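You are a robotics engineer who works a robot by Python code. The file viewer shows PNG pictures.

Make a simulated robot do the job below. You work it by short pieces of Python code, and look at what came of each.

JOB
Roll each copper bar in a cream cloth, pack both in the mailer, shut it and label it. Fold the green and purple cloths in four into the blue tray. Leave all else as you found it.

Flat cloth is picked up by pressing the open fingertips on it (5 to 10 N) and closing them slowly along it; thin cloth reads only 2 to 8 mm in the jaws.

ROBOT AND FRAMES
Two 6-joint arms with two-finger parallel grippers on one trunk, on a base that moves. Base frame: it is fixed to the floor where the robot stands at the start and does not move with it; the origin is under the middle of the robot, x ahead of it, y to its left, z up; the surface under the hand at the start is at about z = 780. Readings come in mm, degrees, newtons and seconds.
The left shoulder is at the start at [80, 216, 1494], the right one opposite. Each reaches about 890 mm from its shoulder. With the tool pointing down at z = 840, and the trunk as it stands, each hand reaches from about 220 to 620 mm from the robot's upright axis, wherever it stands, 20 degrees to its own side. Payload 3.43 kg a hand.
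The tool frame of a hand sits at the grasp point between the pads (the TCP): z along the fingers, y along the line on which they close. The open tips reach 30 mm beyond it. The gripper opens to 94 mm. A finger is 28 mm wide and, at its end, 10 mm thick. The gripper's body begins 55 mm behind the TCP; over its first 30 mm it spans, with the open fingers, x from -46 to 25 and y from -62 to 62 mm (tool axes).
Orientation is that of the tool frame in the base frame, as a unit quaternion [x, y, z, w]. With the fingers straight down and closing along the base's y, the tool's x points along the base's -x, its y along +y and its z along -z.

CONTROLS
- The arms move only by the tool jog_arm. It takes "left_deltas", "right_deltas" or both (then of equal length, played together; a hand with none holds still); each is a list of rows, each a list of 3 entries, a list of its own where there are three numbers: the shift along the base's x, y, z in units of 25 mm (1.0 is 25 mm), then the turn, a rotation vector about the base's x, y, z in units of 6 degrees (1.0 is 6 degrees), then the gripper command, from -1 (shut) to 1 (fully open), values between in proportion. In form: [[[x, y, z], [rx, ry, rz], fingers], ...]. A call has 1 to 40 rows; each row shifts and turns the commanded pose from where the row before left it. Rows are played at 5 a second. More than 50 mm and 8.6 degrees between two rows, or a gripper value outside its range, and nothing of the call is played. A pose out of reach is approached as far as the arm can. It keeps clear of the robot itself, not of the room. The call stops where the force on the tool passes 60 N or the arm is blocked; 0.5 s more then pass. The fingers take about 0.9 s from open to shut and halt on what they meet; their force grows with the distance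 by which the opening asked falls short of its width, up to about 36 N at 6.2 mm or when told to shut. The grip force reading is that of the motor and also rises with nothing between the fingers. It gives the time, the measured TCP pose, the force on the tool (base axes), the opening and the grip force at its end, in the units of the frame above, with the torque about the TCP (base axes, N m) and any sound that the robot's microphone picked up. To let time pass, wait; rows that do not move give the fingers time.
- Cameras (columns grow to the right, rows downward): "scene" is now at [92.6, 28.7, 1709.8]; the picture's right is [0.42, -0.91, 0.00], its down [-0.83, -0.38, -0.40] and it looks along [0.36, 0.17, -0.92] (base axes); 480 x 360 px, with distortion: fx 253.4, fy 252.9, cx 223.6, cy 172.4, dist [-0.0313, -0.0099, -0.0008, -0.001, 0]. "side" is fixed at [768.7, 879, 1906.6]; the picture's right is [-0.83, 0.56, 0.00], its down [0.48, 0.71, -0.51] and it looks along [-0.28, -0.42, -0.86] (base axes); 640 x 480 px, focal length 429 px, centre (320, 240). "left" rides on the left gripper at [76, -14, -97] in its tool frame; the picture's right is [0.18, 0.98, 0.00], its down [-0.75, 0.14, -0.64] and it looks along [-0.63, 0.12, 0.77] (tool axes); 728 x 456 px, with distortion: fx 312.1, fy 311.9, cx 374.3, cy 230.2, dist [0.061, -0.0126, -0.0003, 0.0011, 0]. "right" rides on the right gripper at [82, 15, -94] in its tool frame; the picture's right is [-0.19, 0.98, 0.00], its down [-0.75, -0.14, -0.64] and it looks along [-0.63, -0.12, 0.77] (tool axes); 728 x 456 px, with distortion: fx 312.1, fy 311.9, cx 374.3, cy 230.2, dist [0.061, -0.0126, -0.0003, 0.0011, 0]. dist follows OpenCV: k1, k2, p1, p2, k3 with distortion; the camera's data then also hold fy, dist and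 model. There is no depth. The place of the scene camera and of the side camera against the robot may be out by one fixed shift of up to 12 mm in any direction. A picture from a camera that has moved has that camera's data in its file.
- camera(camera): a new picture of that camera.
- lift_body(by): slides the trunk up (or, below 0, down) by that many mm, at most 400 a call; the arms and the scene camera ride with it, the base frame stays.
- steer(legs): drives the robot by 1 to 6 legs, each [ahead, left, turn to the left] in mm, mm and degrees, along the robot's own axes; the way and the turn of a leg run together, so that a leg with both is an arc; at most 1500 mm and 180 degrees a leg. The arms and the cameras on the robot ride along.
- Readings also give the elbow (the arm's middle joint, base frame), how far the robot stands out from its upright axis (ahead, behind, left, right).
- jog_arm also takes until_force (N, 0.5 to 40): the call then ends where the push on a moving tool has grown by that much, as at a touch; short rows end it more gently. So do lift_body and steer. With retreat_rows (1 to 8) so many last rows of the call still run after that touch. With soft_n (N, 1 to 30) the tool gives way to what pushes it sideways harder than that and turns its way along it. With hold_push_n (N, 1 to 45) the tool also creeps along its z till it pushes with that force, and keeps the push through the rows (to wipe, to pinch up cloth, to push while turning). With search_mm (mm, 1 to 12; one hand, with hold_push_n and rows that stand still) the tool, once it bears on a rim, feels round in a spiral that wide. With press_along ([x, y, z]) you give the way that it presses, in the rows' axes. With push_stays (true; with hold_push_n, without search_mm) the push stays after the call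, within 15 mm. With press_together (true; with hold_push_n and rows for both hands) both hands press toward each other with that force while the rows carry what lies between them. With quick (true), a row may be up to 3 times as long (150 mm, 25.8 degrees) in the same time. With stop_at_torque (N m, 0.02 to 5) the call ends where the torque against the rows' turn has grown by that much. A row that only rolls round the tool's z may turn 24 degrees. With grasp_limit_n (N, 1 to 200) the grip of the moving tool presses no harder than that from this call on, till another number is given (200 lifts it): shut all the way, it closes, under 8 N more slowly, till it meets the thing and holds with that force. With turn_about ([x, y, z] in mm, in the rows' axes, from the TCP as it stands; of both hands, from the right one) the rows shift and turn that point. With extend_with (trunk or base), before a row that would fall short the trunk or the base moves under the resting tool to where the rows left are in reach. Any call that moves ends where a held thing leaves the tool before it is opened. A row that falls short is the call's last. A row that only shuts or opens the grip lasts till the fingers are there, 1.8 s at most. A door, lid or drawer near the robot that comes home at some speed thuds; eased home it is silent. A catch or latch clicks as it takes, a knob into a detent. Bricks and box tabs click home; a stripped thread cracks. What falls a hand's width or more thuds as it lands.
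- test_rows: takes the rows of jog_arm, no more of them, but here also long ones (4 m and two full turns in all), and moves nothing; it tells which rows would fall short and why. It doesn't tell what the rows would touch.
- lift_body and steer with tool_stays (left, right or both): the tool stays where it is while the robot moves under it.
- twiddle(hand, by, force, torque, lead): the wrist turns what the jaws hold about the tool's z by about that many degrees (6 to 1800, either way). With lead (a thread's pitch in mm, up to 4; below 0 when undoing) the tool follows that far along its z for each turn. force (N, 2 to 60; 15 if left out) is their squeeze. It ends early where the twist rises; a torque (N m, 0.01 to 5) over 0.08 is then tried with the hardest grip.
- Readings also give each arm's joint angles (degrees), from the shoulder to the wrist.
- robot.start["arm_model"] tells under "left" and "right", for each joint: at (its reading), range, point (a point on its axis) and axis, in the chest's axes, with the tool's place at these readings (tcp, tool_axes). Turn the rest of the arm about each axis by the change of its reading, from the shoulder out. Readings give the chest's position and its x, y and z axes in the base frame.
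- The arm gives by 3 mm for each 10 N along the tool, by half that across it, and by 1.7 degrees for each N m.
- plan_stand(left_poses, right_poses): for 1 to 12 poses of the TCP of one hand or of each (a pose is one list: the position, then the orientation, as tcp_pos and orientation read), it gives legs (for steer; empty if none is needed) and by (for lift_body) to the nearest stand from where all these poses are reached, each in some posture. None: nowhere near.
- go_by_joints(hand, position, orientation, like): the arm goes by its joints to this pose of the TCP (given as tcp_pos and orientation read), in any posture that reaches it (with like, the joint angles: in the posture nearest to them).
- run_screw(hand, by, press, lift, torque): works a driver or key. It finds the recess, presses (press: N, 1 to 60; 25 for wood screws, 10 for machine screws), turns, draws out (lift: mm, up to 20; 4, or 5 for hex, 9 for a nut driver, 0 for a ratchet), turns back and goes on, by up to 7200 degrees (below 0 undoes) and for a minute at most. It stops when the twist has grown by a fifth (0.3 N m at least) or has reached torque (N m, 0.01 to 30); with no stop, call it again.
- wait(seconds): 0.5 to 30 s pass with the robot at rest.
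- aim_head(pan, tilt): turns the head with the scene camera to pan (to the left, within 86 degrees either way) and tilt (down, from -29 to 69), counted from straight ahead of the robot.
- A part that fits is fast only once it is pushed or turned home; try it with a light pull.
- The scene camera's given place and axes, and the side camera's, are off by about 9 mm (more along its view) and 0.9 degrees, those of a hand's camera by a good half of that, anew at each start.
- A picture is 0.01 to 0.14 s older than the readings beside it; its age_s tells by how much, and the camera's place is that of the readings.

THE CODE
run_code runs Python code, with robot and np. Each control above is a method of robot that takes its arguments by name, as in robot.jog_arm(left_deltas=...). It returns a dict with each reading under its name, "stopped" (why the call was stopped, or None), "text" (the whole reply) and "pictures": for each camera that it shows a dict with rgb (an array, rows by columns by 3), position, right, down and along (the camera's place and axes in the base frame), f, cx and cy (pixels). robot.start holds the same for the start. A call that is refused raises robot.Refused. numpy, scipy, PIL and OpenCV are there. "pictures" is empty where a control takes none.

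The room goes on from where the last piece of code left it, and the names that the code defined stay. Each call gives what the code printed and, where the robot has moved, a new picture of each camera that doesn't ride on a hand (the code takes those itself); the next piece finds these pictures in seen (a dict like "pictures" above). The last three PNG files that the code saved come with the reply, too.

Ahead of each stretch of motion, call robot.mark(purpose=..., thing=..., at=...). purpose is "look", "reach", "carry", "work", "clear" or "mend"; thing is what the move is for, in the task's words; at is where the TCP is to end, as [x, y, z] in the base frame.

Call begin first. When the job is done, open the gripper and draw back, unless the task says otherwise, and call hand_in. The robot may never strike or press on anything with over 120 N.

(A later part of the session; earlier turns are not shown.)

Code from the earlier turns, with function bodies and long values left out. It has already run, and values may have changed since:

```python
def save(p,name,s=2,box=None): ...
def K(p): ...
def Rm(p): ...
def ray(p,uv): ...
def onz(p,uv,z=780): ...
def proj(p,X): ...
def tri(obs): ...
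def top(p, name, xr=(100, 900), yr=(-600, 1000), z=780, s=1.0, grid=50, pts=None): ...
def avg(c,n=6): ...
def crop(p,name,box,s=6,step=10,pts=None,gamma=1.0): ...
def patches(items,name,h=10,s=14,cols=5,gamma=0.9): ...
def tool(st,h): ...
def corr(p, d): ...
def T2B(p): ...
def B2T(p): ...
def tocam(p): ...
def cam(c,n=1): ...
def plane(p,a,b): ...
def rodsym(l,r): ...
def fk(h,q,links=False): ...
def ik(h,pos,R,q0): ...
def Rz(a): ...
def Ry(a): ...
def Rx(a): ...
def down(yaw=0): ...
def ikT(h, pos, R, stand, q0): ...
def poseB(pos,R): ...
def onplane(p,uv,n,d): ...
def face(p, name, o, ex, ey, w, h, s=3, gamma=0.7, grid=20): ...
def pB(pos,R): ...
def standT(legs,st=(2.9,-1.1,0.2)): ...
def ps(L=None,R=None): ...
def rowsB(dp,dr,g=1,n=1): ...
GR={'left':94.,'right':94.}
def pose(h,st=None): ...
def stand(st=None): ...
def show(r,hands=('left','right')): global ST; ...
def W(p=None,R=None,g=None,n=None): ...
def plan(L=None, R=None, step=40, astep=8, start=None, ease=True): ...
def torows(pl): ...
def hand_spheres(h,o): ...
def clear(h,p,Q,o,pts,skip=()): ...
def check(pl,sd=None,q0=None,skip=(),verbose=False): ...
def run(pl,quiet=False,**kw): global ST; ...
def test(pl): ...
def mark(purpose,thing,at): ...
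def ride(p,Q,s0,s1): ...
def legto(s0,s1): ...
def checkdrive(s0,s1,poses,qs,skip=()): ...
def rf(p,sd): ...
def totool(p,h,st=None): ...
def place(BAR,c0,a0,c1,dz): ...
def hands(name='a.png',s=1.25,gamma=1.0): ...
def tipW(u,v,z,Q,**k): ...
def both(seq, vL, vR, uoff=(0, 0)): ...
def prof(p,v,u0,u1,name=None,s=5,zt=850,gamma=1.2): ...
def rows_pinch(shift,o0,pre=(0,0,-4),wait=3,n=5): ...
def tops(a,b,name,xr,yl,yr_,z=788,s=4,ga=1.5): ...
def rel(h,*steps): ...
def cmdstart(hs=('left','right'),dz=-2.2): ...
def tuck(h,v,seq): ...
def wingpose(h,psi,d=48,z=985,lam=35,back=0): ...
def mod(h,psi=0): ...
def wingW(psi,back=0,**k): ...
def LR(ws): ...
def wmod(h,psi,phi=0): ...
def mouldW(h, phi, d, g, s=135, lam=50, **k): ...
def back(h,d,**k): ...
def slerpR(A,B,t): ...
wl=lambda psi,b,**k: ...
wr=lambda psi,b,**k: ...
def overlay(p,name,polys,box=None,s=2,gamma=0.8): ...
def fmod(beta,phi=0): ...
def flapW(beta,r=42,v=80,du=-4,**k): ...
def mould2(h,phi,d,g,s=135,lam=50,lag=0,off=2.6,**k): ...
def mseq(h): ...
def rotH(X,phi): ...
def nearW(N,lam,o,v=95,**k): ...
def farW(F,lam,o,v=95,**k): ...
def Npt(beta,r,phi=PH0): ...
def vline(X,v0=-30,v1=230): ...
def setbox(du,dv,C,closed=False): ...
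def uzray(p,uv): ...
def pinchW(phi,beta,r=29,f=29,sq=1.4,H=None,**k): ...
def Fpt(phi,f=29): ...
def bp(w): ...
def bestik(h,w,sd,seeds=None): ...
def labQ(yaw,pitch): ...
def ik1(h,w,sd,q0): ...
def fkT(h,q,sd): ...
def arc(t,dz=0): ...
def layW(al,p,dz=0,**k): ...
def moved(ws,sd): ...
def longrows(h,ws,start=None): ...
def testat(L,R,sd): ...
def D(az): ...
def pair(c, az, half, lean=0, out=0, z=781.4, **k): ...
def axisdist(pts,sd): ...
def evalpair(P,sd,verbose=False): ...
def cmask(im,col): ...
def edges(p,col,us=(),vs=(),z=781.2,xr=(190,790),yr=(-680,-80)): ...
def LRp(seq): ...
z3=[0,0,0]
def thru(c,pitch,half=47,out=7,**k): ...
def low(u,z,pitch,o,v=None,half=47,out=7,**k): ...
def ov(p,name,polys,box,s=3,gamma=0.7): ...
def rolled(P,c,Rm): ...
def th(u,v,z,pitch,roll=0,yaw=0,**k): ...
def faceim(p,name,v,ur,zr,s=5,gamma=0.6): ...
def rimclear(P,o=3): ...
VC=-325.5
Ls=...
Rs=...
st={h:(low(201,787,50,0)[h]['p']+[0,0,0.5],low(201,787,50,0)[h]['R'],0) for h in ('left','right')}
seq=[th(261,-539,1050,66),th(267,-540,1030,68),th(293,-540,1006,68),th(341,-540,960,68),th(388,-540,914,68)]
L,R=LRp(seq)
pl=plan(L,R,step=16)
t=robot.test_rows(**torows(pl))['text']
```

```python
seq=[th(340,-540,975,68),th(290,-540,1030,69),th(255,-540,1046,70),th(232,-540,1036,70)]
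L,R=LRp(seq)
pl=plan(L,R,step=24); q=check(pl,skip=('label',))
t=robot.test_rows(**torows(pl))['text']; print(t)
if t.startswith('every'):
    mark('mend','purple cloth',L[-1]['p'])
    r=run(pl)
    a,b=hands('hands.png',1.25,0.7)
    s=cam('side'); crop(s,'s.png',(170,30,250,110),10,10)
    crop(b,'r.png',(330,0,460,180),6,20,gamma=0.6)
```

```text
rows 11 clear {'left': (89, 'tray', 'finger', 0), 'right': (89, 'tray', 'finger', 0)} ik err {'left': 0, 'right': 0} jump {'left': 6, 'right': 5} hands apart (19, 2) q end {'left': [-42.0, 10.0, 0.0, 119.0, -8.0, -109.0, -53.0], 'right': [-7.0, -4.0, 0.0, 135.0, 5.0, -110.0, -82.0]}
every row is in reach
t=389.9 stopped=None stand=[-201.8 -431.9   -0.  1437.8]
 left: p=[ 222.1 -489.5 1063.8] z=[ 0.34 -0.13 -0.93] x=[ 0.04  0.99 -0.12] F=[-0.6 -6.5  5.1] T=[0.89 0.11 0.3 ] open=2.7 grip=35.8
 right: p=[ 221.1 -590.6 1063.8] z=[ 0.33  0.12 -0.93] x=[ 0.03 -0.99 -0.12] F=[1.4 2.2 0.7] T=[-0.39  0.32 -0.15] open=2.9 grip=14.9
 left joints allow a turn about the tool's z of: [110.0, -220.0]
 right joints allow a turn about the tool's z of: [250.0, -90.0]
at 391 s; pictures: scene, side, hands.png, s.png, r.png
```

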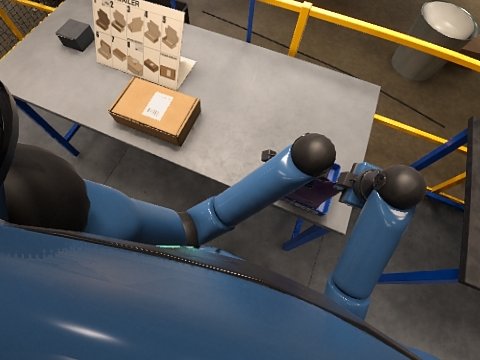

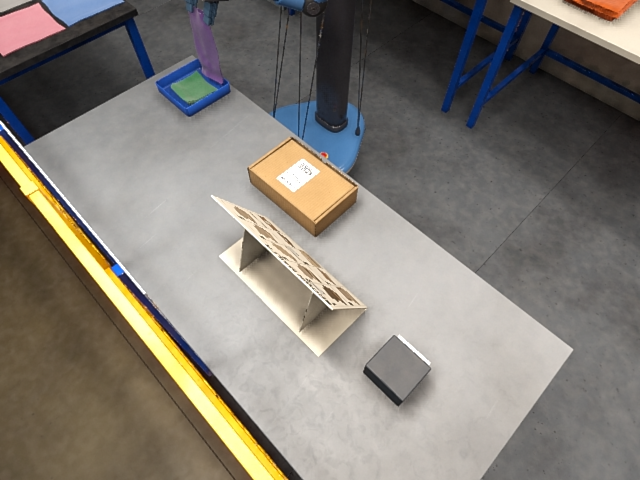

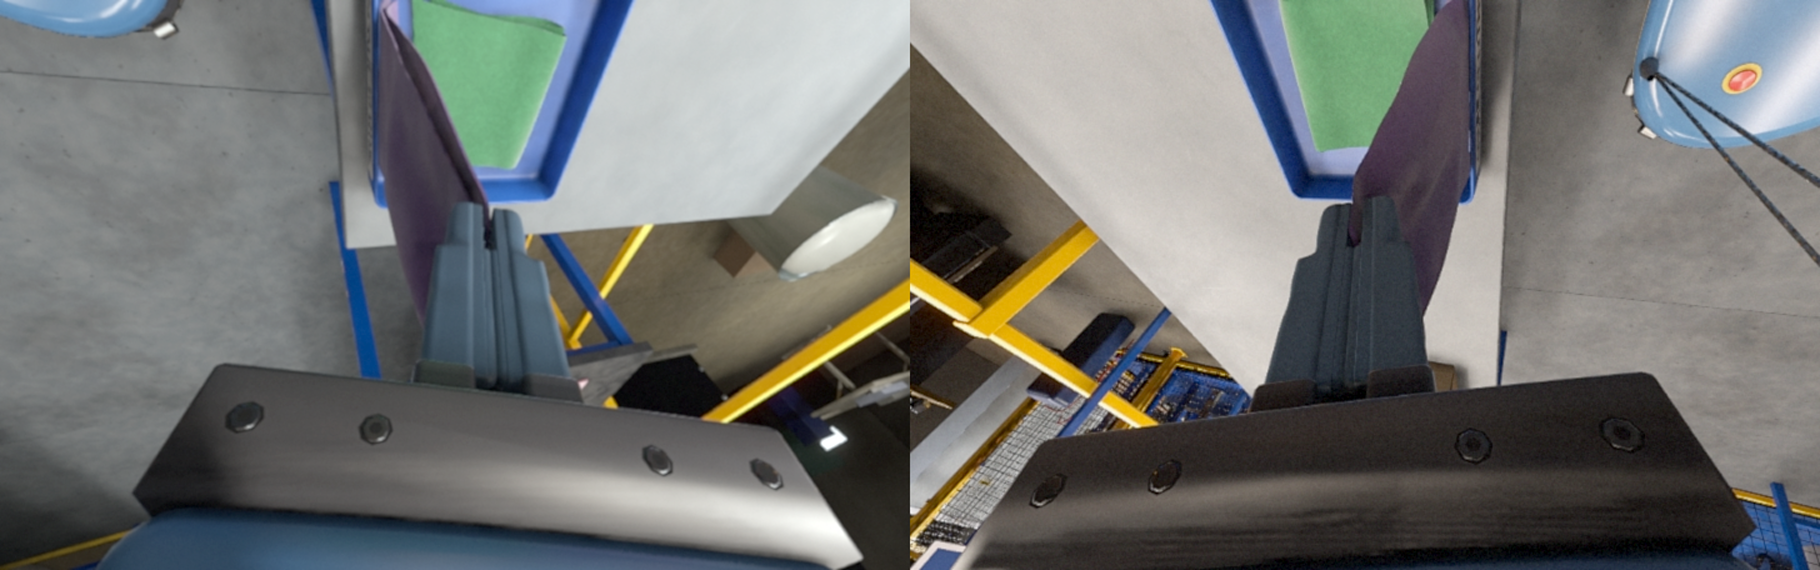

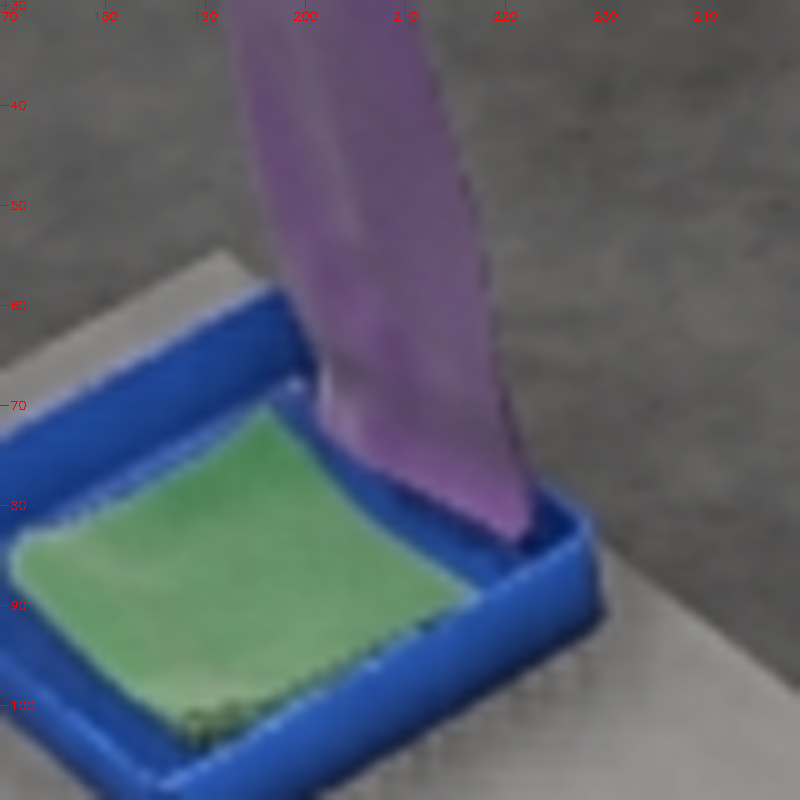

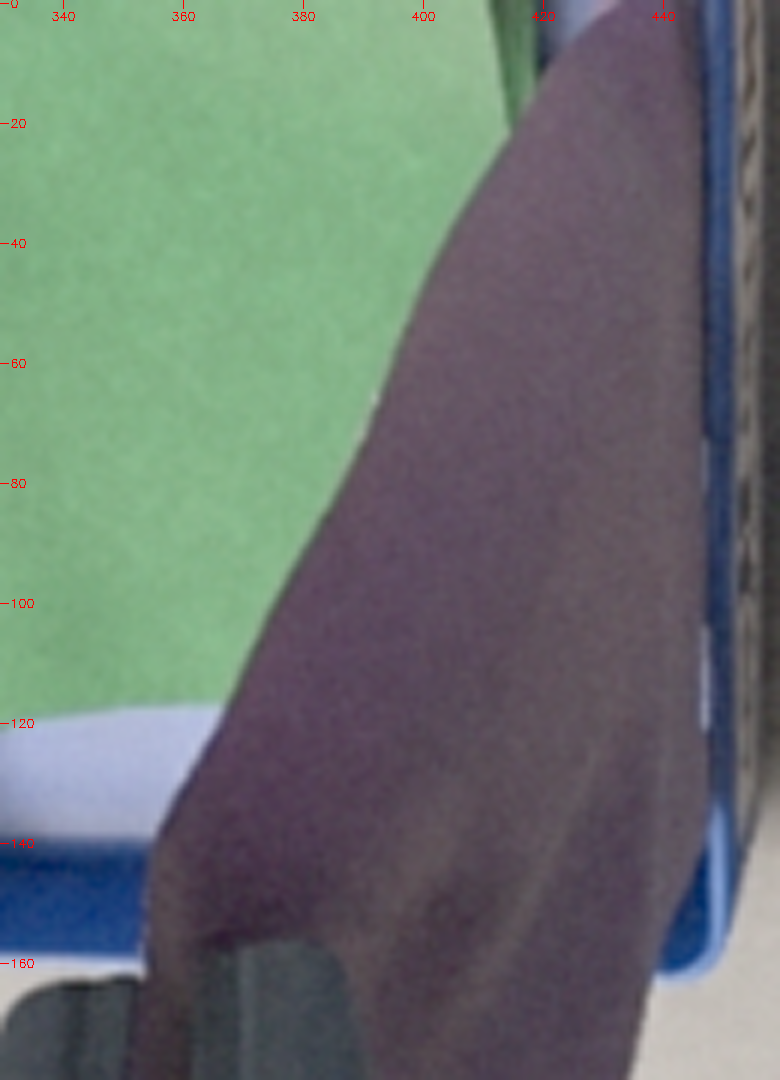

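```python
a=cam('left'); s=cam('side')
crop(a,'l.png',(280,0,360,70),10,10,gamma=0.6)
for X in [(250,-477,796),(250,-477,786),(240,-477,796),(250,-487,796),(250,-600,796),(265,-600,796),(240,-489,791)]: print(X,proj(s,np.array(X,float))[0].round(1),proj(a,np.array(X,float))[0].round(1))
crop(s,'s.png',(192,60,232,92),20,4)
```

```text
(250, -477, 796) [220.7  86.1] [316.5  -3.1]
(250, -477, 786) [221.2  88.3] [314.2  -6.6]
(240, -477, 796) [222.8  84.9] [305.1  -4.8]
(250, -487, 796) [219.   84.8] [316.1  10.6]
(250, -600, 796) [201.   70.7] [312.6 125.6]
(265, -600, 796) [197.9  72.4] [325.1 125.6]
(240, -489, 791) [221.   84.4] [304.  10.]
at 391 s; pictures: l.png, s.png
```

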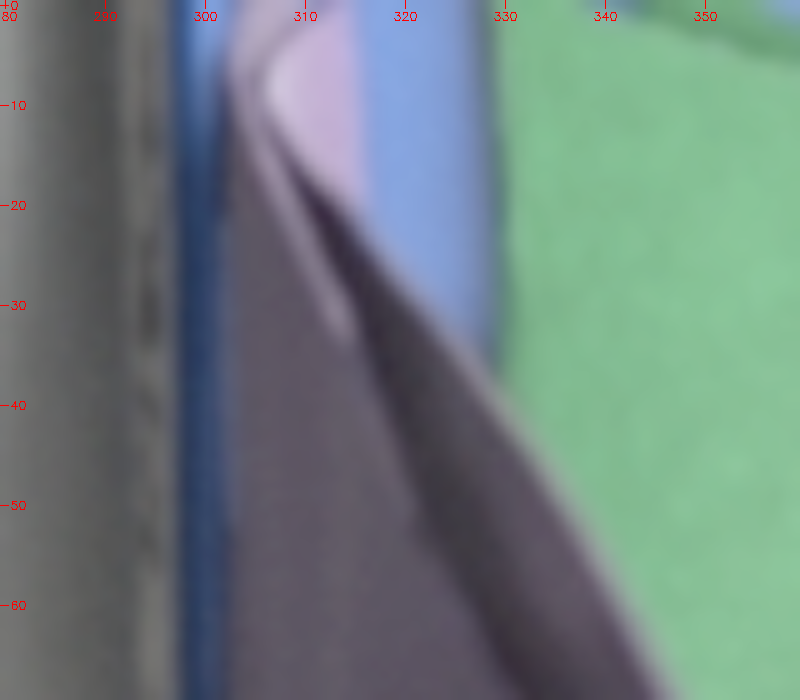

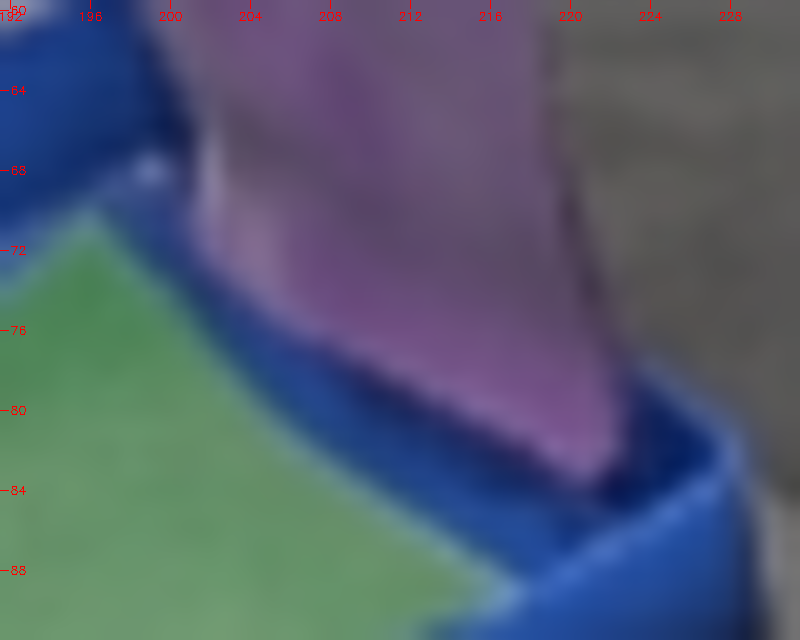

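```python
seq=[th(237,-540,1015,70),th(270,-540,1010,70),th(300,-540,1005,70),th(328,-540,995,70)]
L,R=LRp(seq)
pl=plan(L,R,step=14); q=check(pl,skip=('label',))
mark('work','purple cloth',L[-1]['p'])
r=run(pl)
a,b=hands('hands.png',1.25,0.7)
s=cam('side'); crop(s,'s.png',(160,30,240,110),10,10)
tops(a,b,'t.png',(220,440),(-660,-430),(-660,-430),z=790,s=3.6,ga=0.8)
```

```text
rows 11 clear {'left': (170, 'tray', 'finger', 11), 'right': (170, 'tray', 'finger', 11)} ik err {'left': 0, 'right': 0} jump {'left': 2, 'right': 3} hands apart (19, 2) q end {'left': [-34.0, 18.0, 0.0, 99.0, -5.0, -96.0, -59.0], 'right': [-5.0, 7.0, 0.0, 114.0, 5.0, -100.0, -84.0]}
t=393.9 stopped=None stand=[-201.7 -432.    -0.  1437.8]
 left: p=[ 317.1 -489.  1023.2] z=[ 0.34 -0.12 -0.93] x=[ 0.04  0.99 -0.11] F=[ 0.9 -5.2  4.7] T=[0.7  0.28 0.18] open=2.7 grip=36.2
 right: p=[ 317.2 -590.6 1022.6] z=[ 0.34  0.12 -0.93] x=[ 0.04 -0.99 -0.11] F=[1.4 1.9 0.4] T=[-0.4   0.18 -0.16] open=2.9 grip=15.2
 left joints allow a turn about the tool's z of: [110.0, -230.0]
 right joints allow a turn about the tool's z of: [250.0, -80.0]
at 394 s; pictures: scene, side, hands.png, s.png, t.png
```

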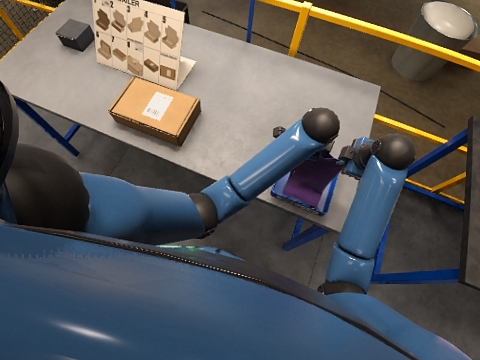

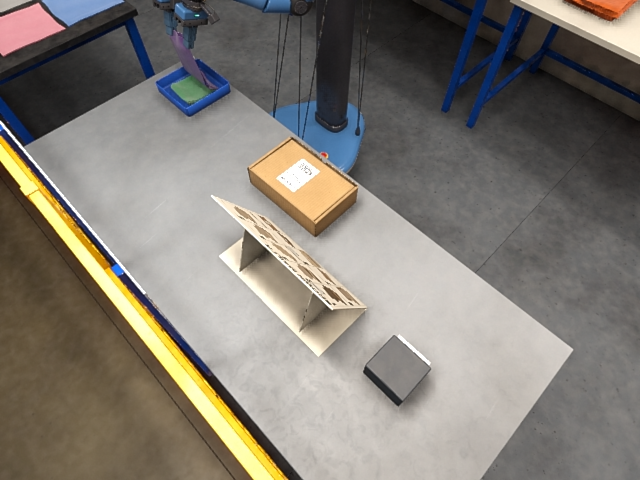

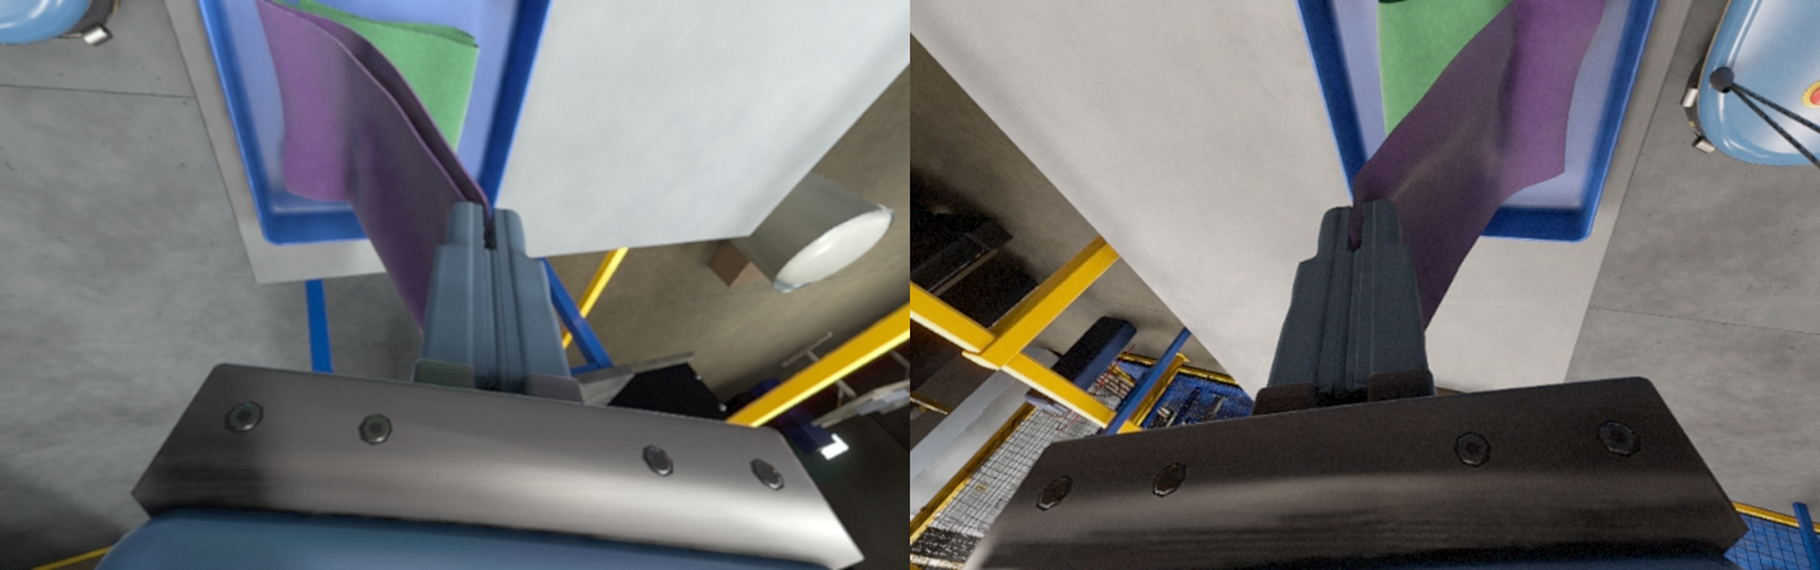

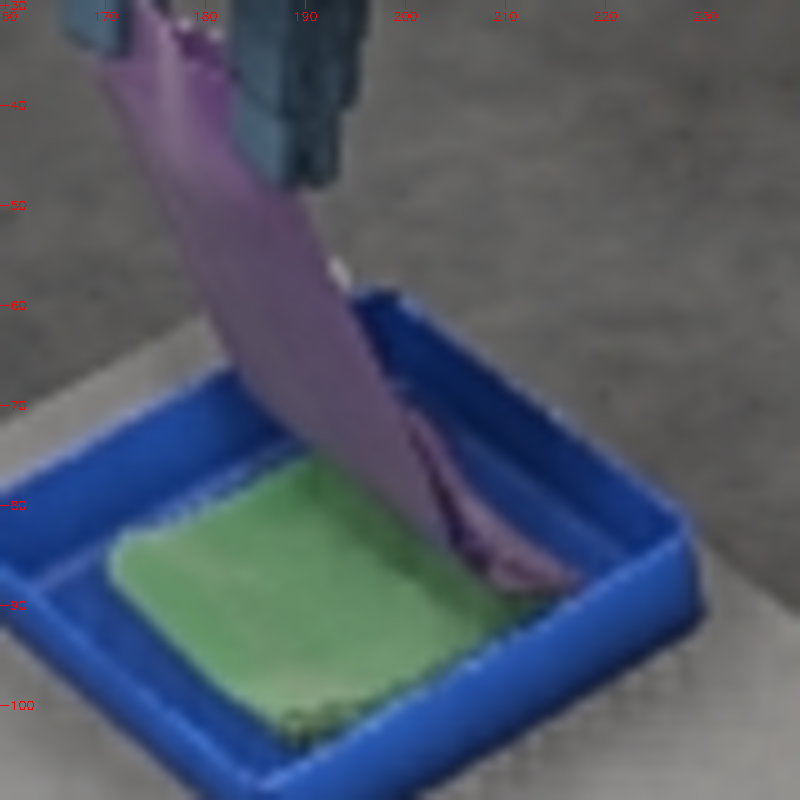

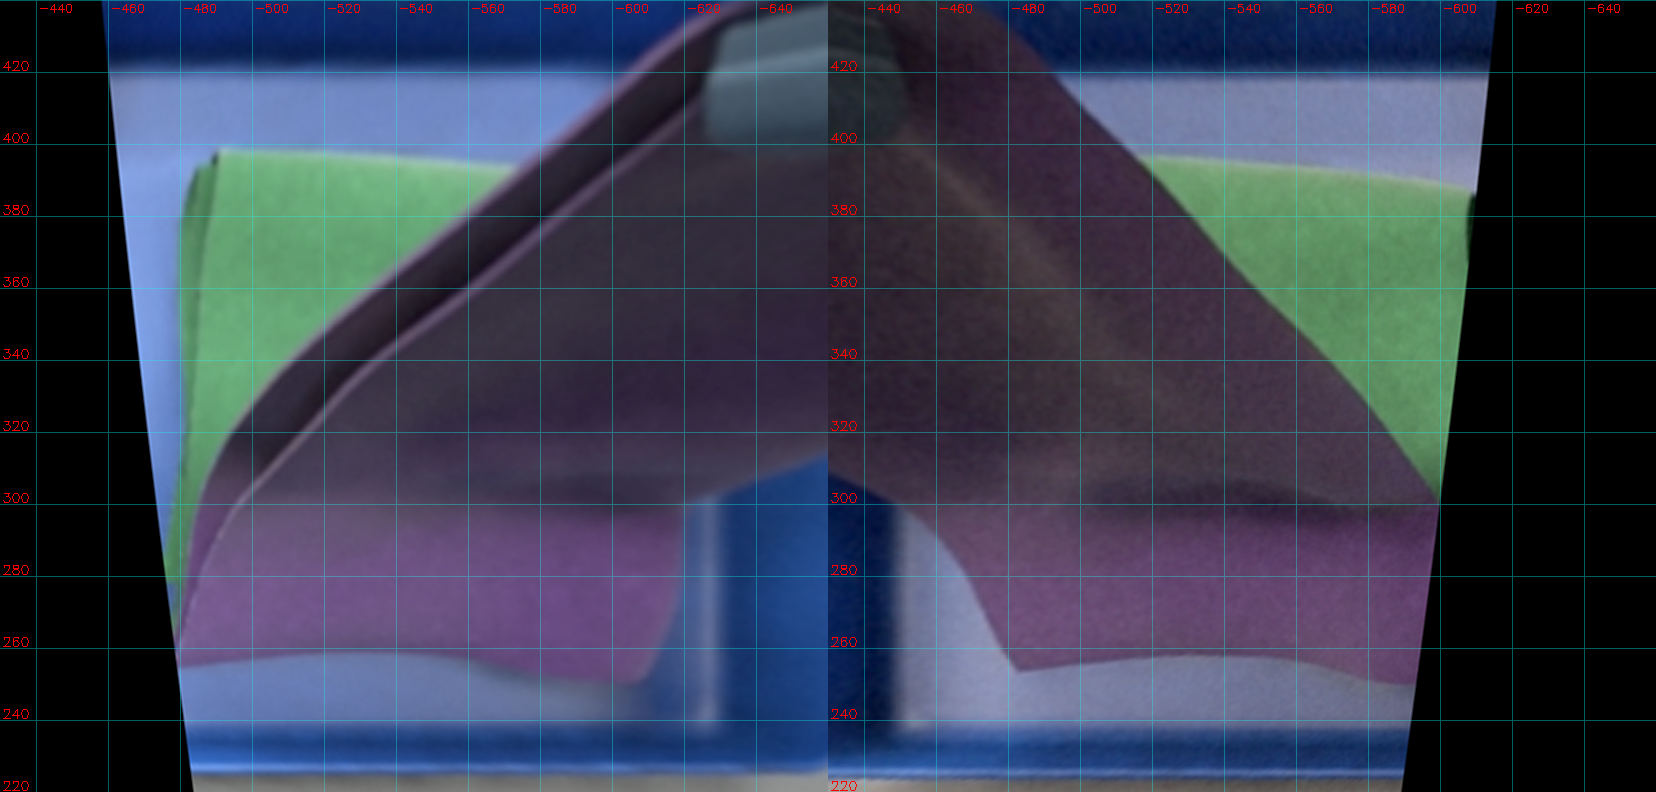

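```python
seq=[th(342,-540,993,70),th(364,-540,964,70),th(382,-540,936,69),th(398,-540,912,68)]
L,R=LRp(seq)
pl=plan(L,R,step=14); q=check(pl,skip=('label',))
mark('work','purple cloth',L[-1]['p'])
r=run(pl)
a,b=hands('hands.png',1.25,0.7)
s=cam('side'); crop(s,'s.png',(140,20,260,130),7,20)
tops(a,b,'t.png',(220,440),(-660,-430),(-660,-430),z=794,s=3.6,ga=0.8)
```

```text
rows 11 clear {'left': (87, 'tray', 'finger', 11), 'right': (87, 'tray', 'finger', 11)} ik err {'left': 0, 'right': 0} jump {'left': 3, 'right': 3} hands apart (19, 0) q end {'left': [-30.0, 24.0, 0.0, 74.0, -5.0, -75.0, -61.0], 'right': [-4.0, 13.0, 0.0, 90.0, 5.0, -81.0, -87.0]}
t=396.8 stopped=None stand=[-201.8 -431.8   -0.  1437.8]
 left: p=[ 386.6 -489.4  939.9] z=[ 0.37 -0.12 -0.92] x=[ 0.04  0.99 -0.12] F=[-0.7 -6.5  5.8] T=[0.83 0.03 0.28] open=2.7 grip=35.9
 right: p=[ 387.3 -589.8  940.2] z=[ 0.37  0.12 -0.92] x=[ 0.05 -0.99 -0.11] F=[ 0.7  2.  -0.8] T=[-0.21  0.22 -0.08] open=2.9 grip=15.2
 left joints allow a turn about the tool's z of: [110.0, -230.0]
 right joints allow a turn about the tool's z of: [260.0, -80.0]
at 397 s; pictures: scene, side, hands.png, s.png, t.png
```

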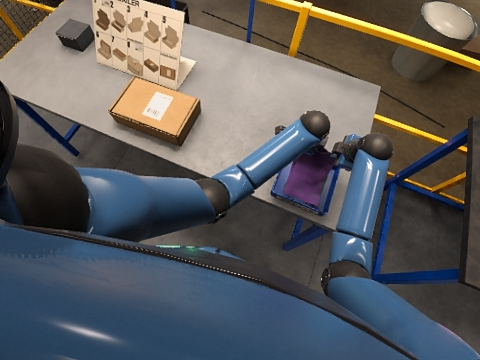

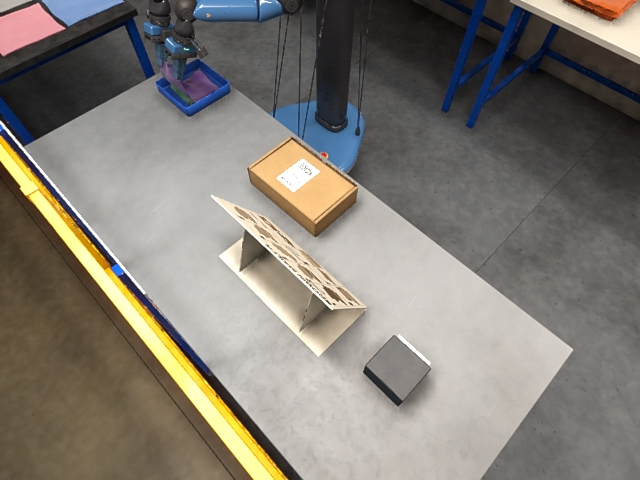

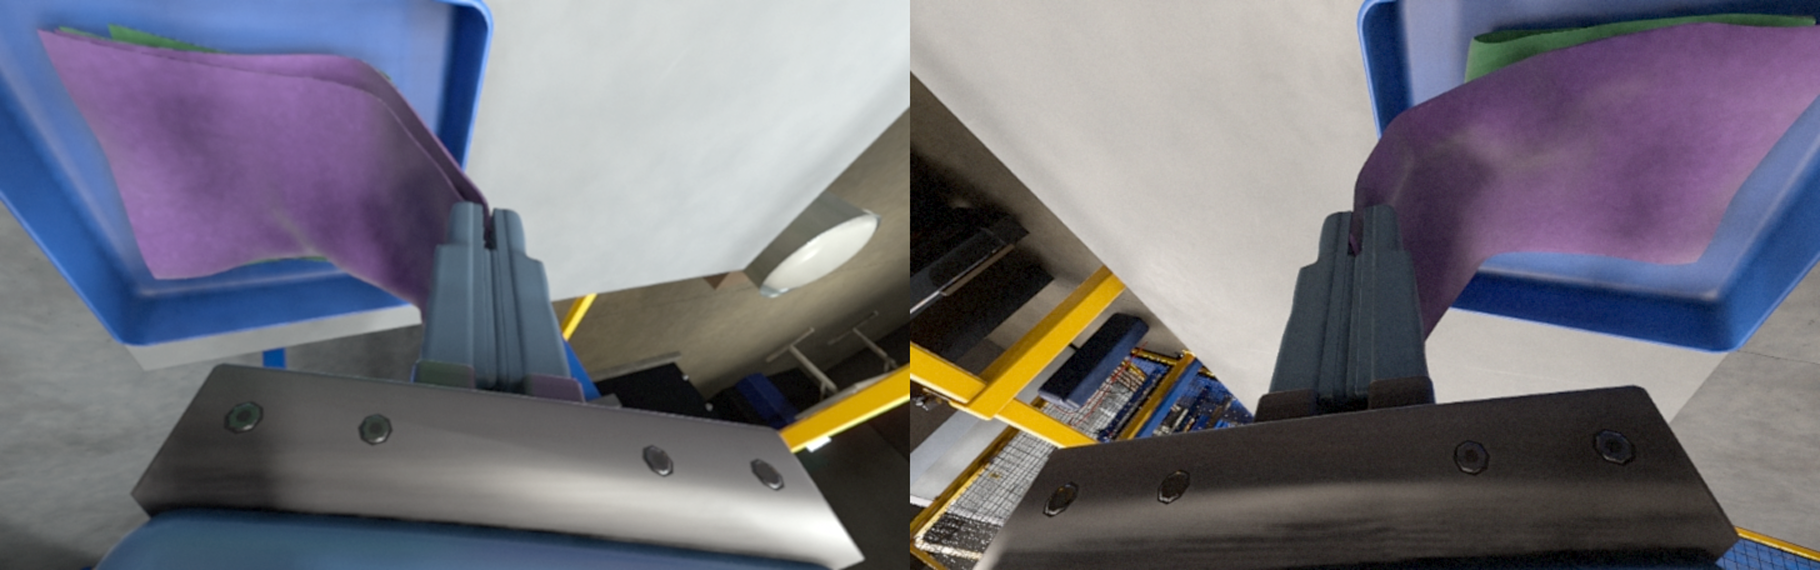

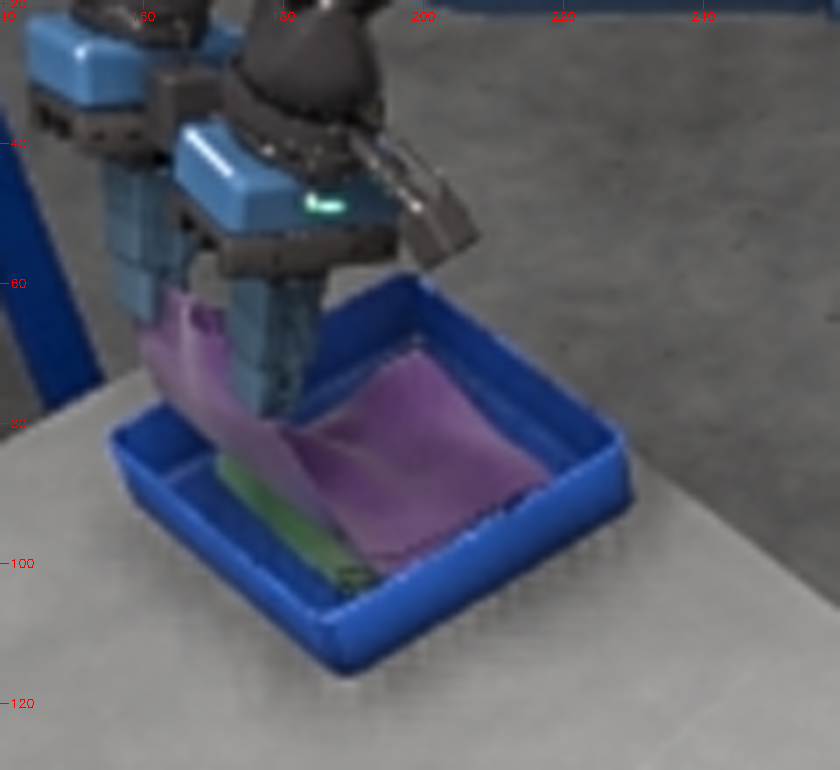

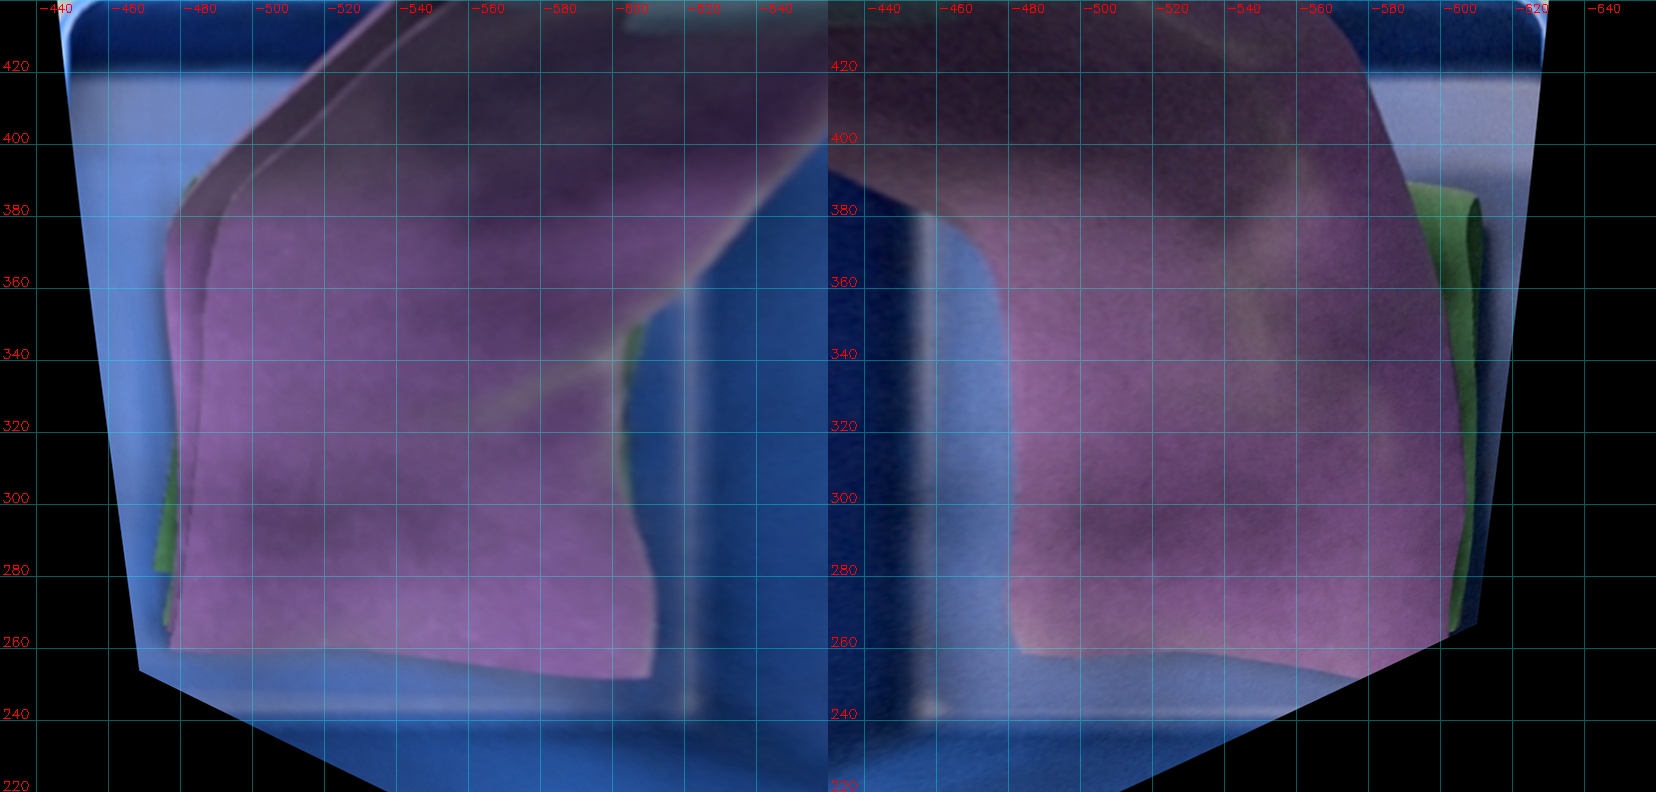

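```python
seq=[th(382,-540,902,67),th(351,-540,892,65),th(321,-541,870,62),th(297,-541,840,60),th(283,-541,809,59)]
print([rimclear(P) for P in seq], rimclear(seq[-1],13))
L,R=LRp(seq)
pl=plan(L,R,step=15); q=check(pl,skip=('label','tray'))
t=robot.test_rows(**torows(pl))['text']; print(t)
if t.startswith('every'):
    mark('work','purple cloth',L[-1]['p'])
    r=run(pl)
    a,b=hands('hands.png',1.25,0.7)
    s=cam('side'); crop(s,'s.png',(140,20,260,130),7,20)
    tops(a,b,'t.png',(220,440),(-640,-440),(-640,-440),z=796,s=3.6,ga=0.8)
```

```text
[[84, 84], [75, 75], [56, 55], [37, 35], [16, 16]] [12, 12]
rows 14 clear {'left': (85, 'table', 'hand', 14), 'right': (85, 'table', 'hand', 14)} ik err {'left': 0, 'right': 0} jump {'left': 2, 'right': 3} hands apart (19, 1) q end {'left': [-41.0, 5.0, 0.0, 79.0, -17.0, -56.0, -45.0], 'right': [-6.0, -10.0, 0.0, 95.0, 5.0, -53.0, -87.0]}
every row is in reach
t=400.2 stopped=None stand=[-201.7 -432.1   -0.  1437.8]
 left: p=[ 267.5 -490.7  835.2] z=[ 0.51 -0.12 -0.85] x=[ 0.06  0.99 -0.1 ] F=[ 1.3 -7.6  5.1] T=[0.87 0.37 0.48] open=2.7 grip=36.1
 right: p=[ 267.1 -592.6  834.3] z=[ 0.51  0.12 -0.85] x=[ 0.06 -0.99 -0.11] F=[ 0.7  1.2 -0.4] T=[-0.23  0.12 -0.15] open=2.9 grip=15.2
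 left joints allow a turn about the tool's z of: [120.0, -210.0]
 right joints allow a turn about the tool's z of: [260.0, -80.0]
at 400 s; pictures: scene, side, hands.png, s.png, t.png
```

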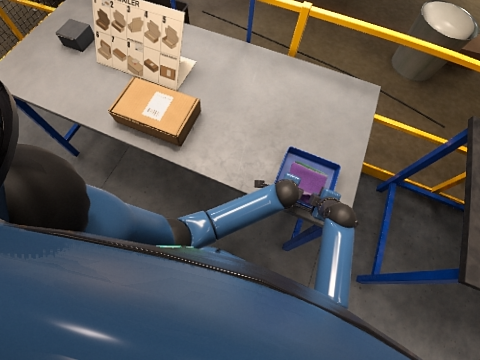

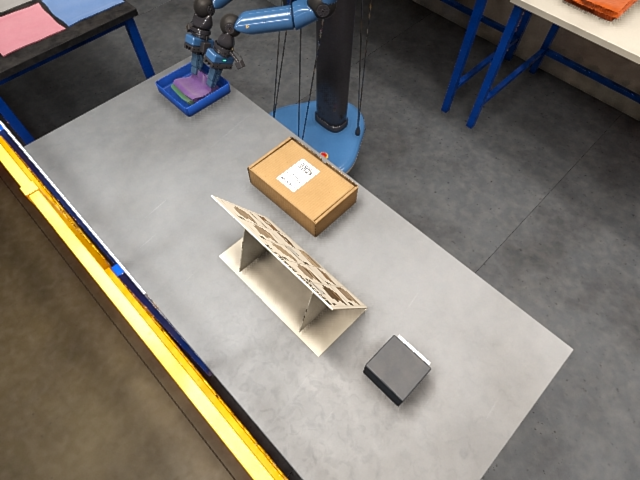

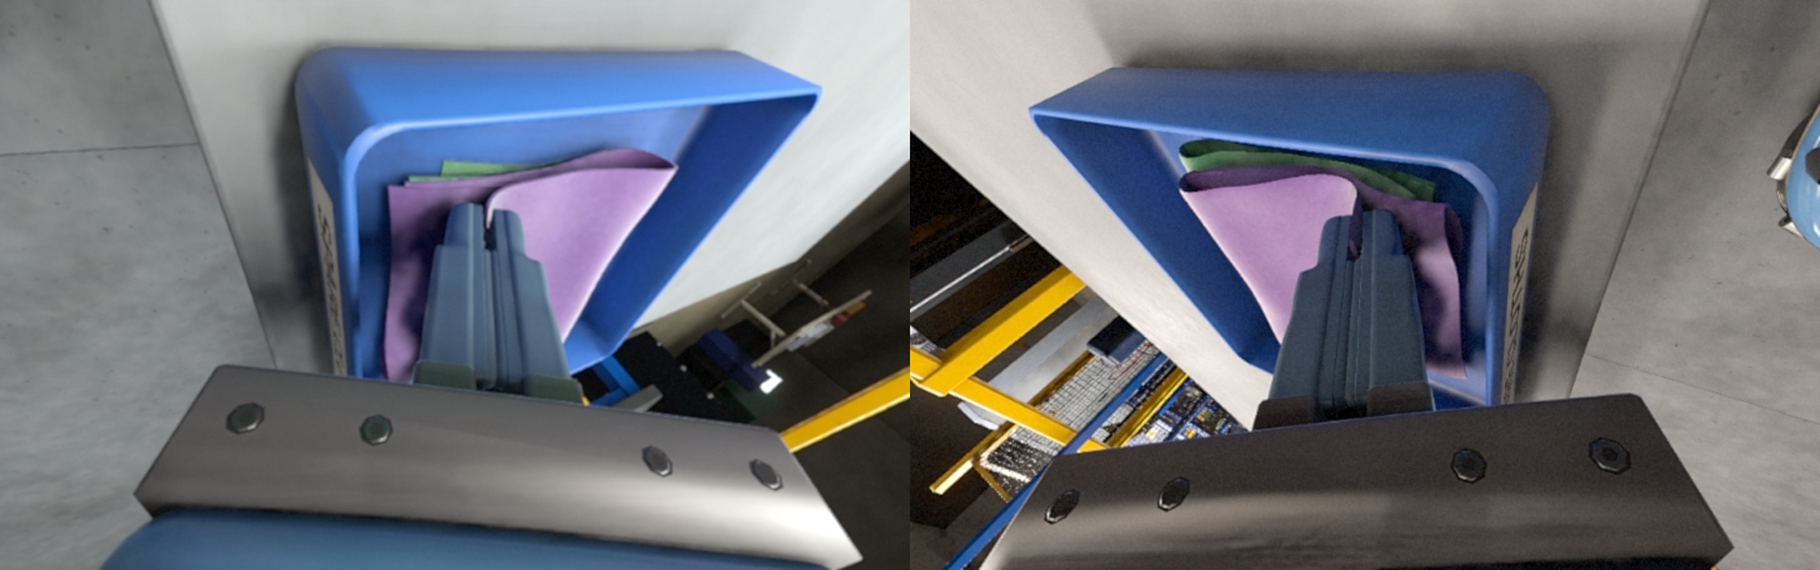

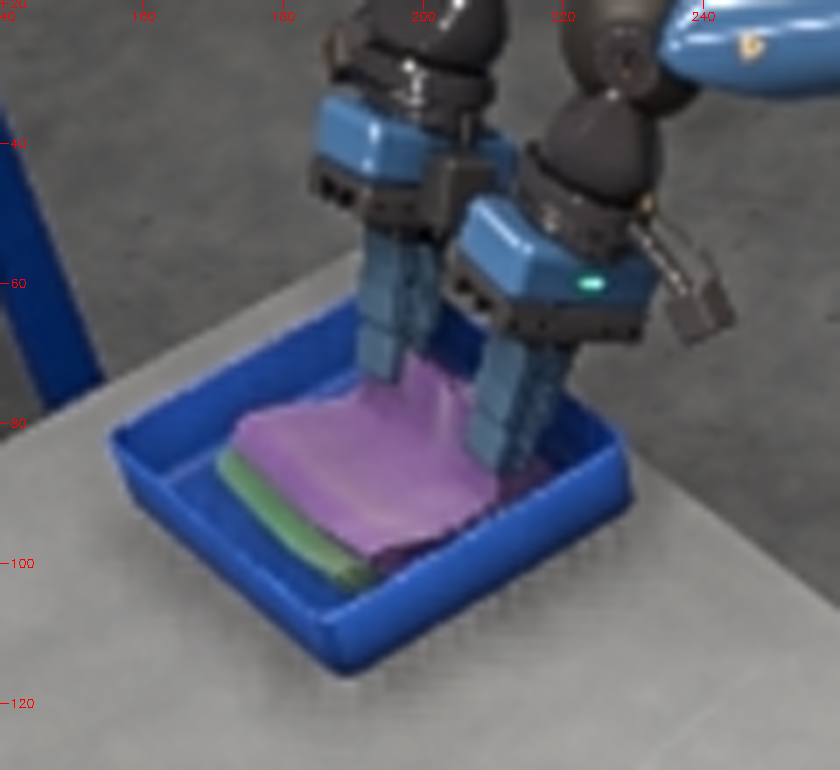

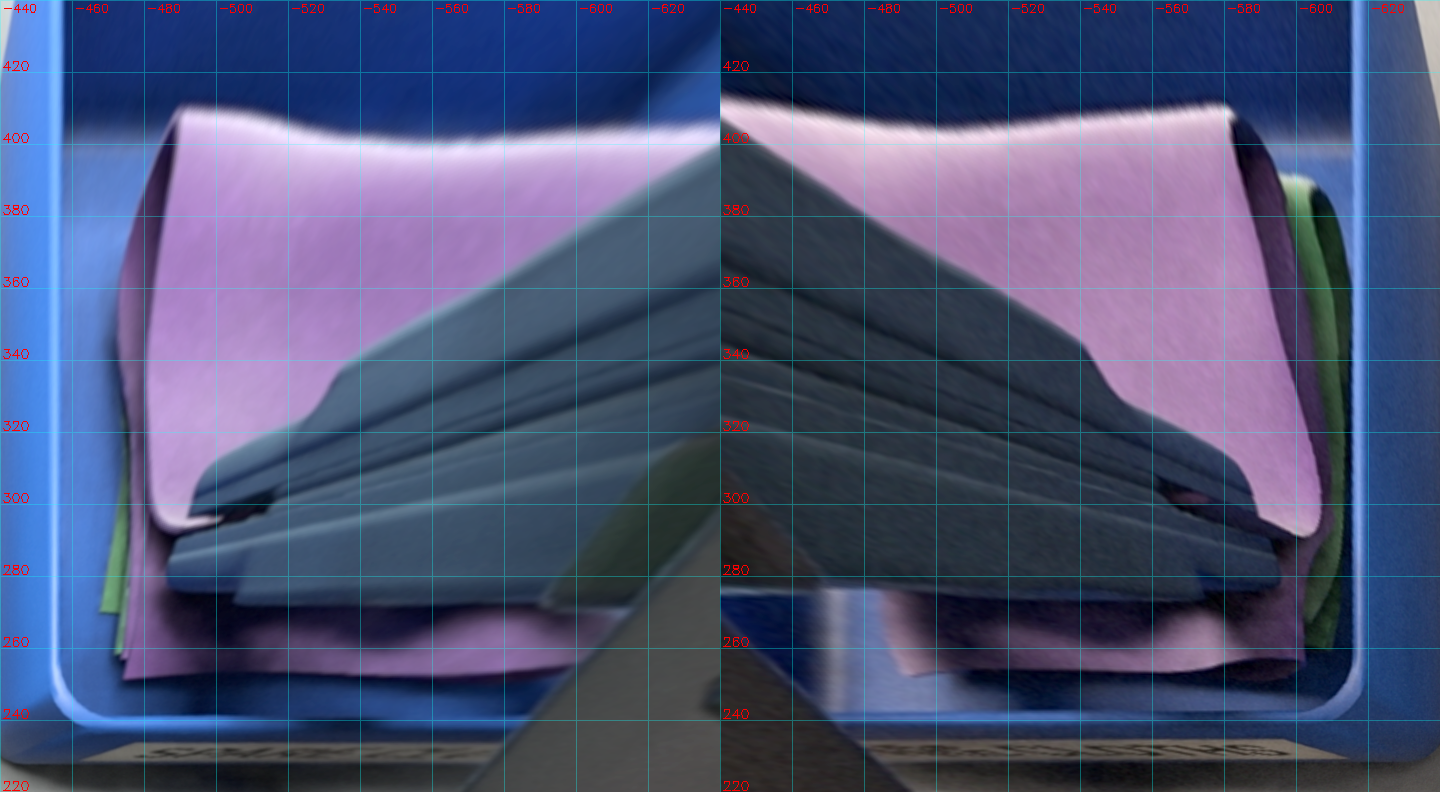

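```python
seq=[low(268,810,68,22,v=-541),low(256,819,78,30,v=-541),low(258,852,82,36,v=-540),low(240,905,80,60,v=-530,half=58),low(205,965,74,94,v=-515,half=80)]
print([rimclear(P,P['left']['g']) for P in seq])
L,R=LRp(seq)
st={h:(pose(h)[0],pose(h)[1],13) for h in ('left','right')}
# slow at the cloth, quicker once clear of it
for w_,n_ in zip(L,(1.5,1.6,2,1.8,2)): w_['n']=n_
pl=plan(L,R,step=34,start=st); q=check(pl,skip=('label','tray'))
rows=torows(pl); rows={k:[[z3,z3,13/47-1]]+v for k,v in rows.items()}
t=robot.test_rows(**rows)['text']; print(t)
if t.startswith('every'):
    mark('clear','purple cloth',L[-1]['p'])
    r=robot.jog_arm(**rows); show(r); GR['left']=GR['right']=94
    a,b=hands('hands.png',1.25,0.7)
    s=cam('side'); crop(s,'s.png',(140,20,260,130),7,20)
    tops(a,b,'t.png',(220,440),(-650,-430),(-650,-430),z=798,s=3.6,ga=0.8)
```

```text
[[12, 12], [8, 8], [32, 32], [81, 81], [144, 144]]
rows 12 clear {'left': (86, 'table', 'hand', 0), 'right': (85, 'table', 'hand', 0)} ik err {'left': 0, 'right': 0} jump {'left': 8, 'right': 8} hands apart (19, 2) q end {'left': [-32.0, 5.0, 0.0, 115.0, -2.0, -102.0, -60.0], 'right': [-5.0, -3.0, 0.0, 124.0, 6.0, -104.0, -84.0]}
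every row is in reach
t=403.7 stopped=None stand=[-201.5 -431.9   -0.  1437.8]
 left: p=[ 242.  -430.3 1005.8] z=[ 0.27 -0.12 -0.96] x=[ 0.04  0.99 -0.11] F=[ 1.3 -7.5  3.4] T=[0.86 0.14 0.21] open=93.9 grip=0.0
 right: p=[ 242.5 -598.1 1006.9] z=[ 0.27  0.12 -0.95] x=[ 0.03 -0.99 -0.12] F=[ 1.1  0.8 -2.2] T=[-0.03  0.13 -0.17] open=93.7 grip=0.1
 left joints allow a turn about the tool's z of: [110.0, -230.0]
 right joints allow a turn about the tool's z of: [250.0, -80.0]
at 404 s; pictures: scene, side, hands.png, s.png, t.png
```

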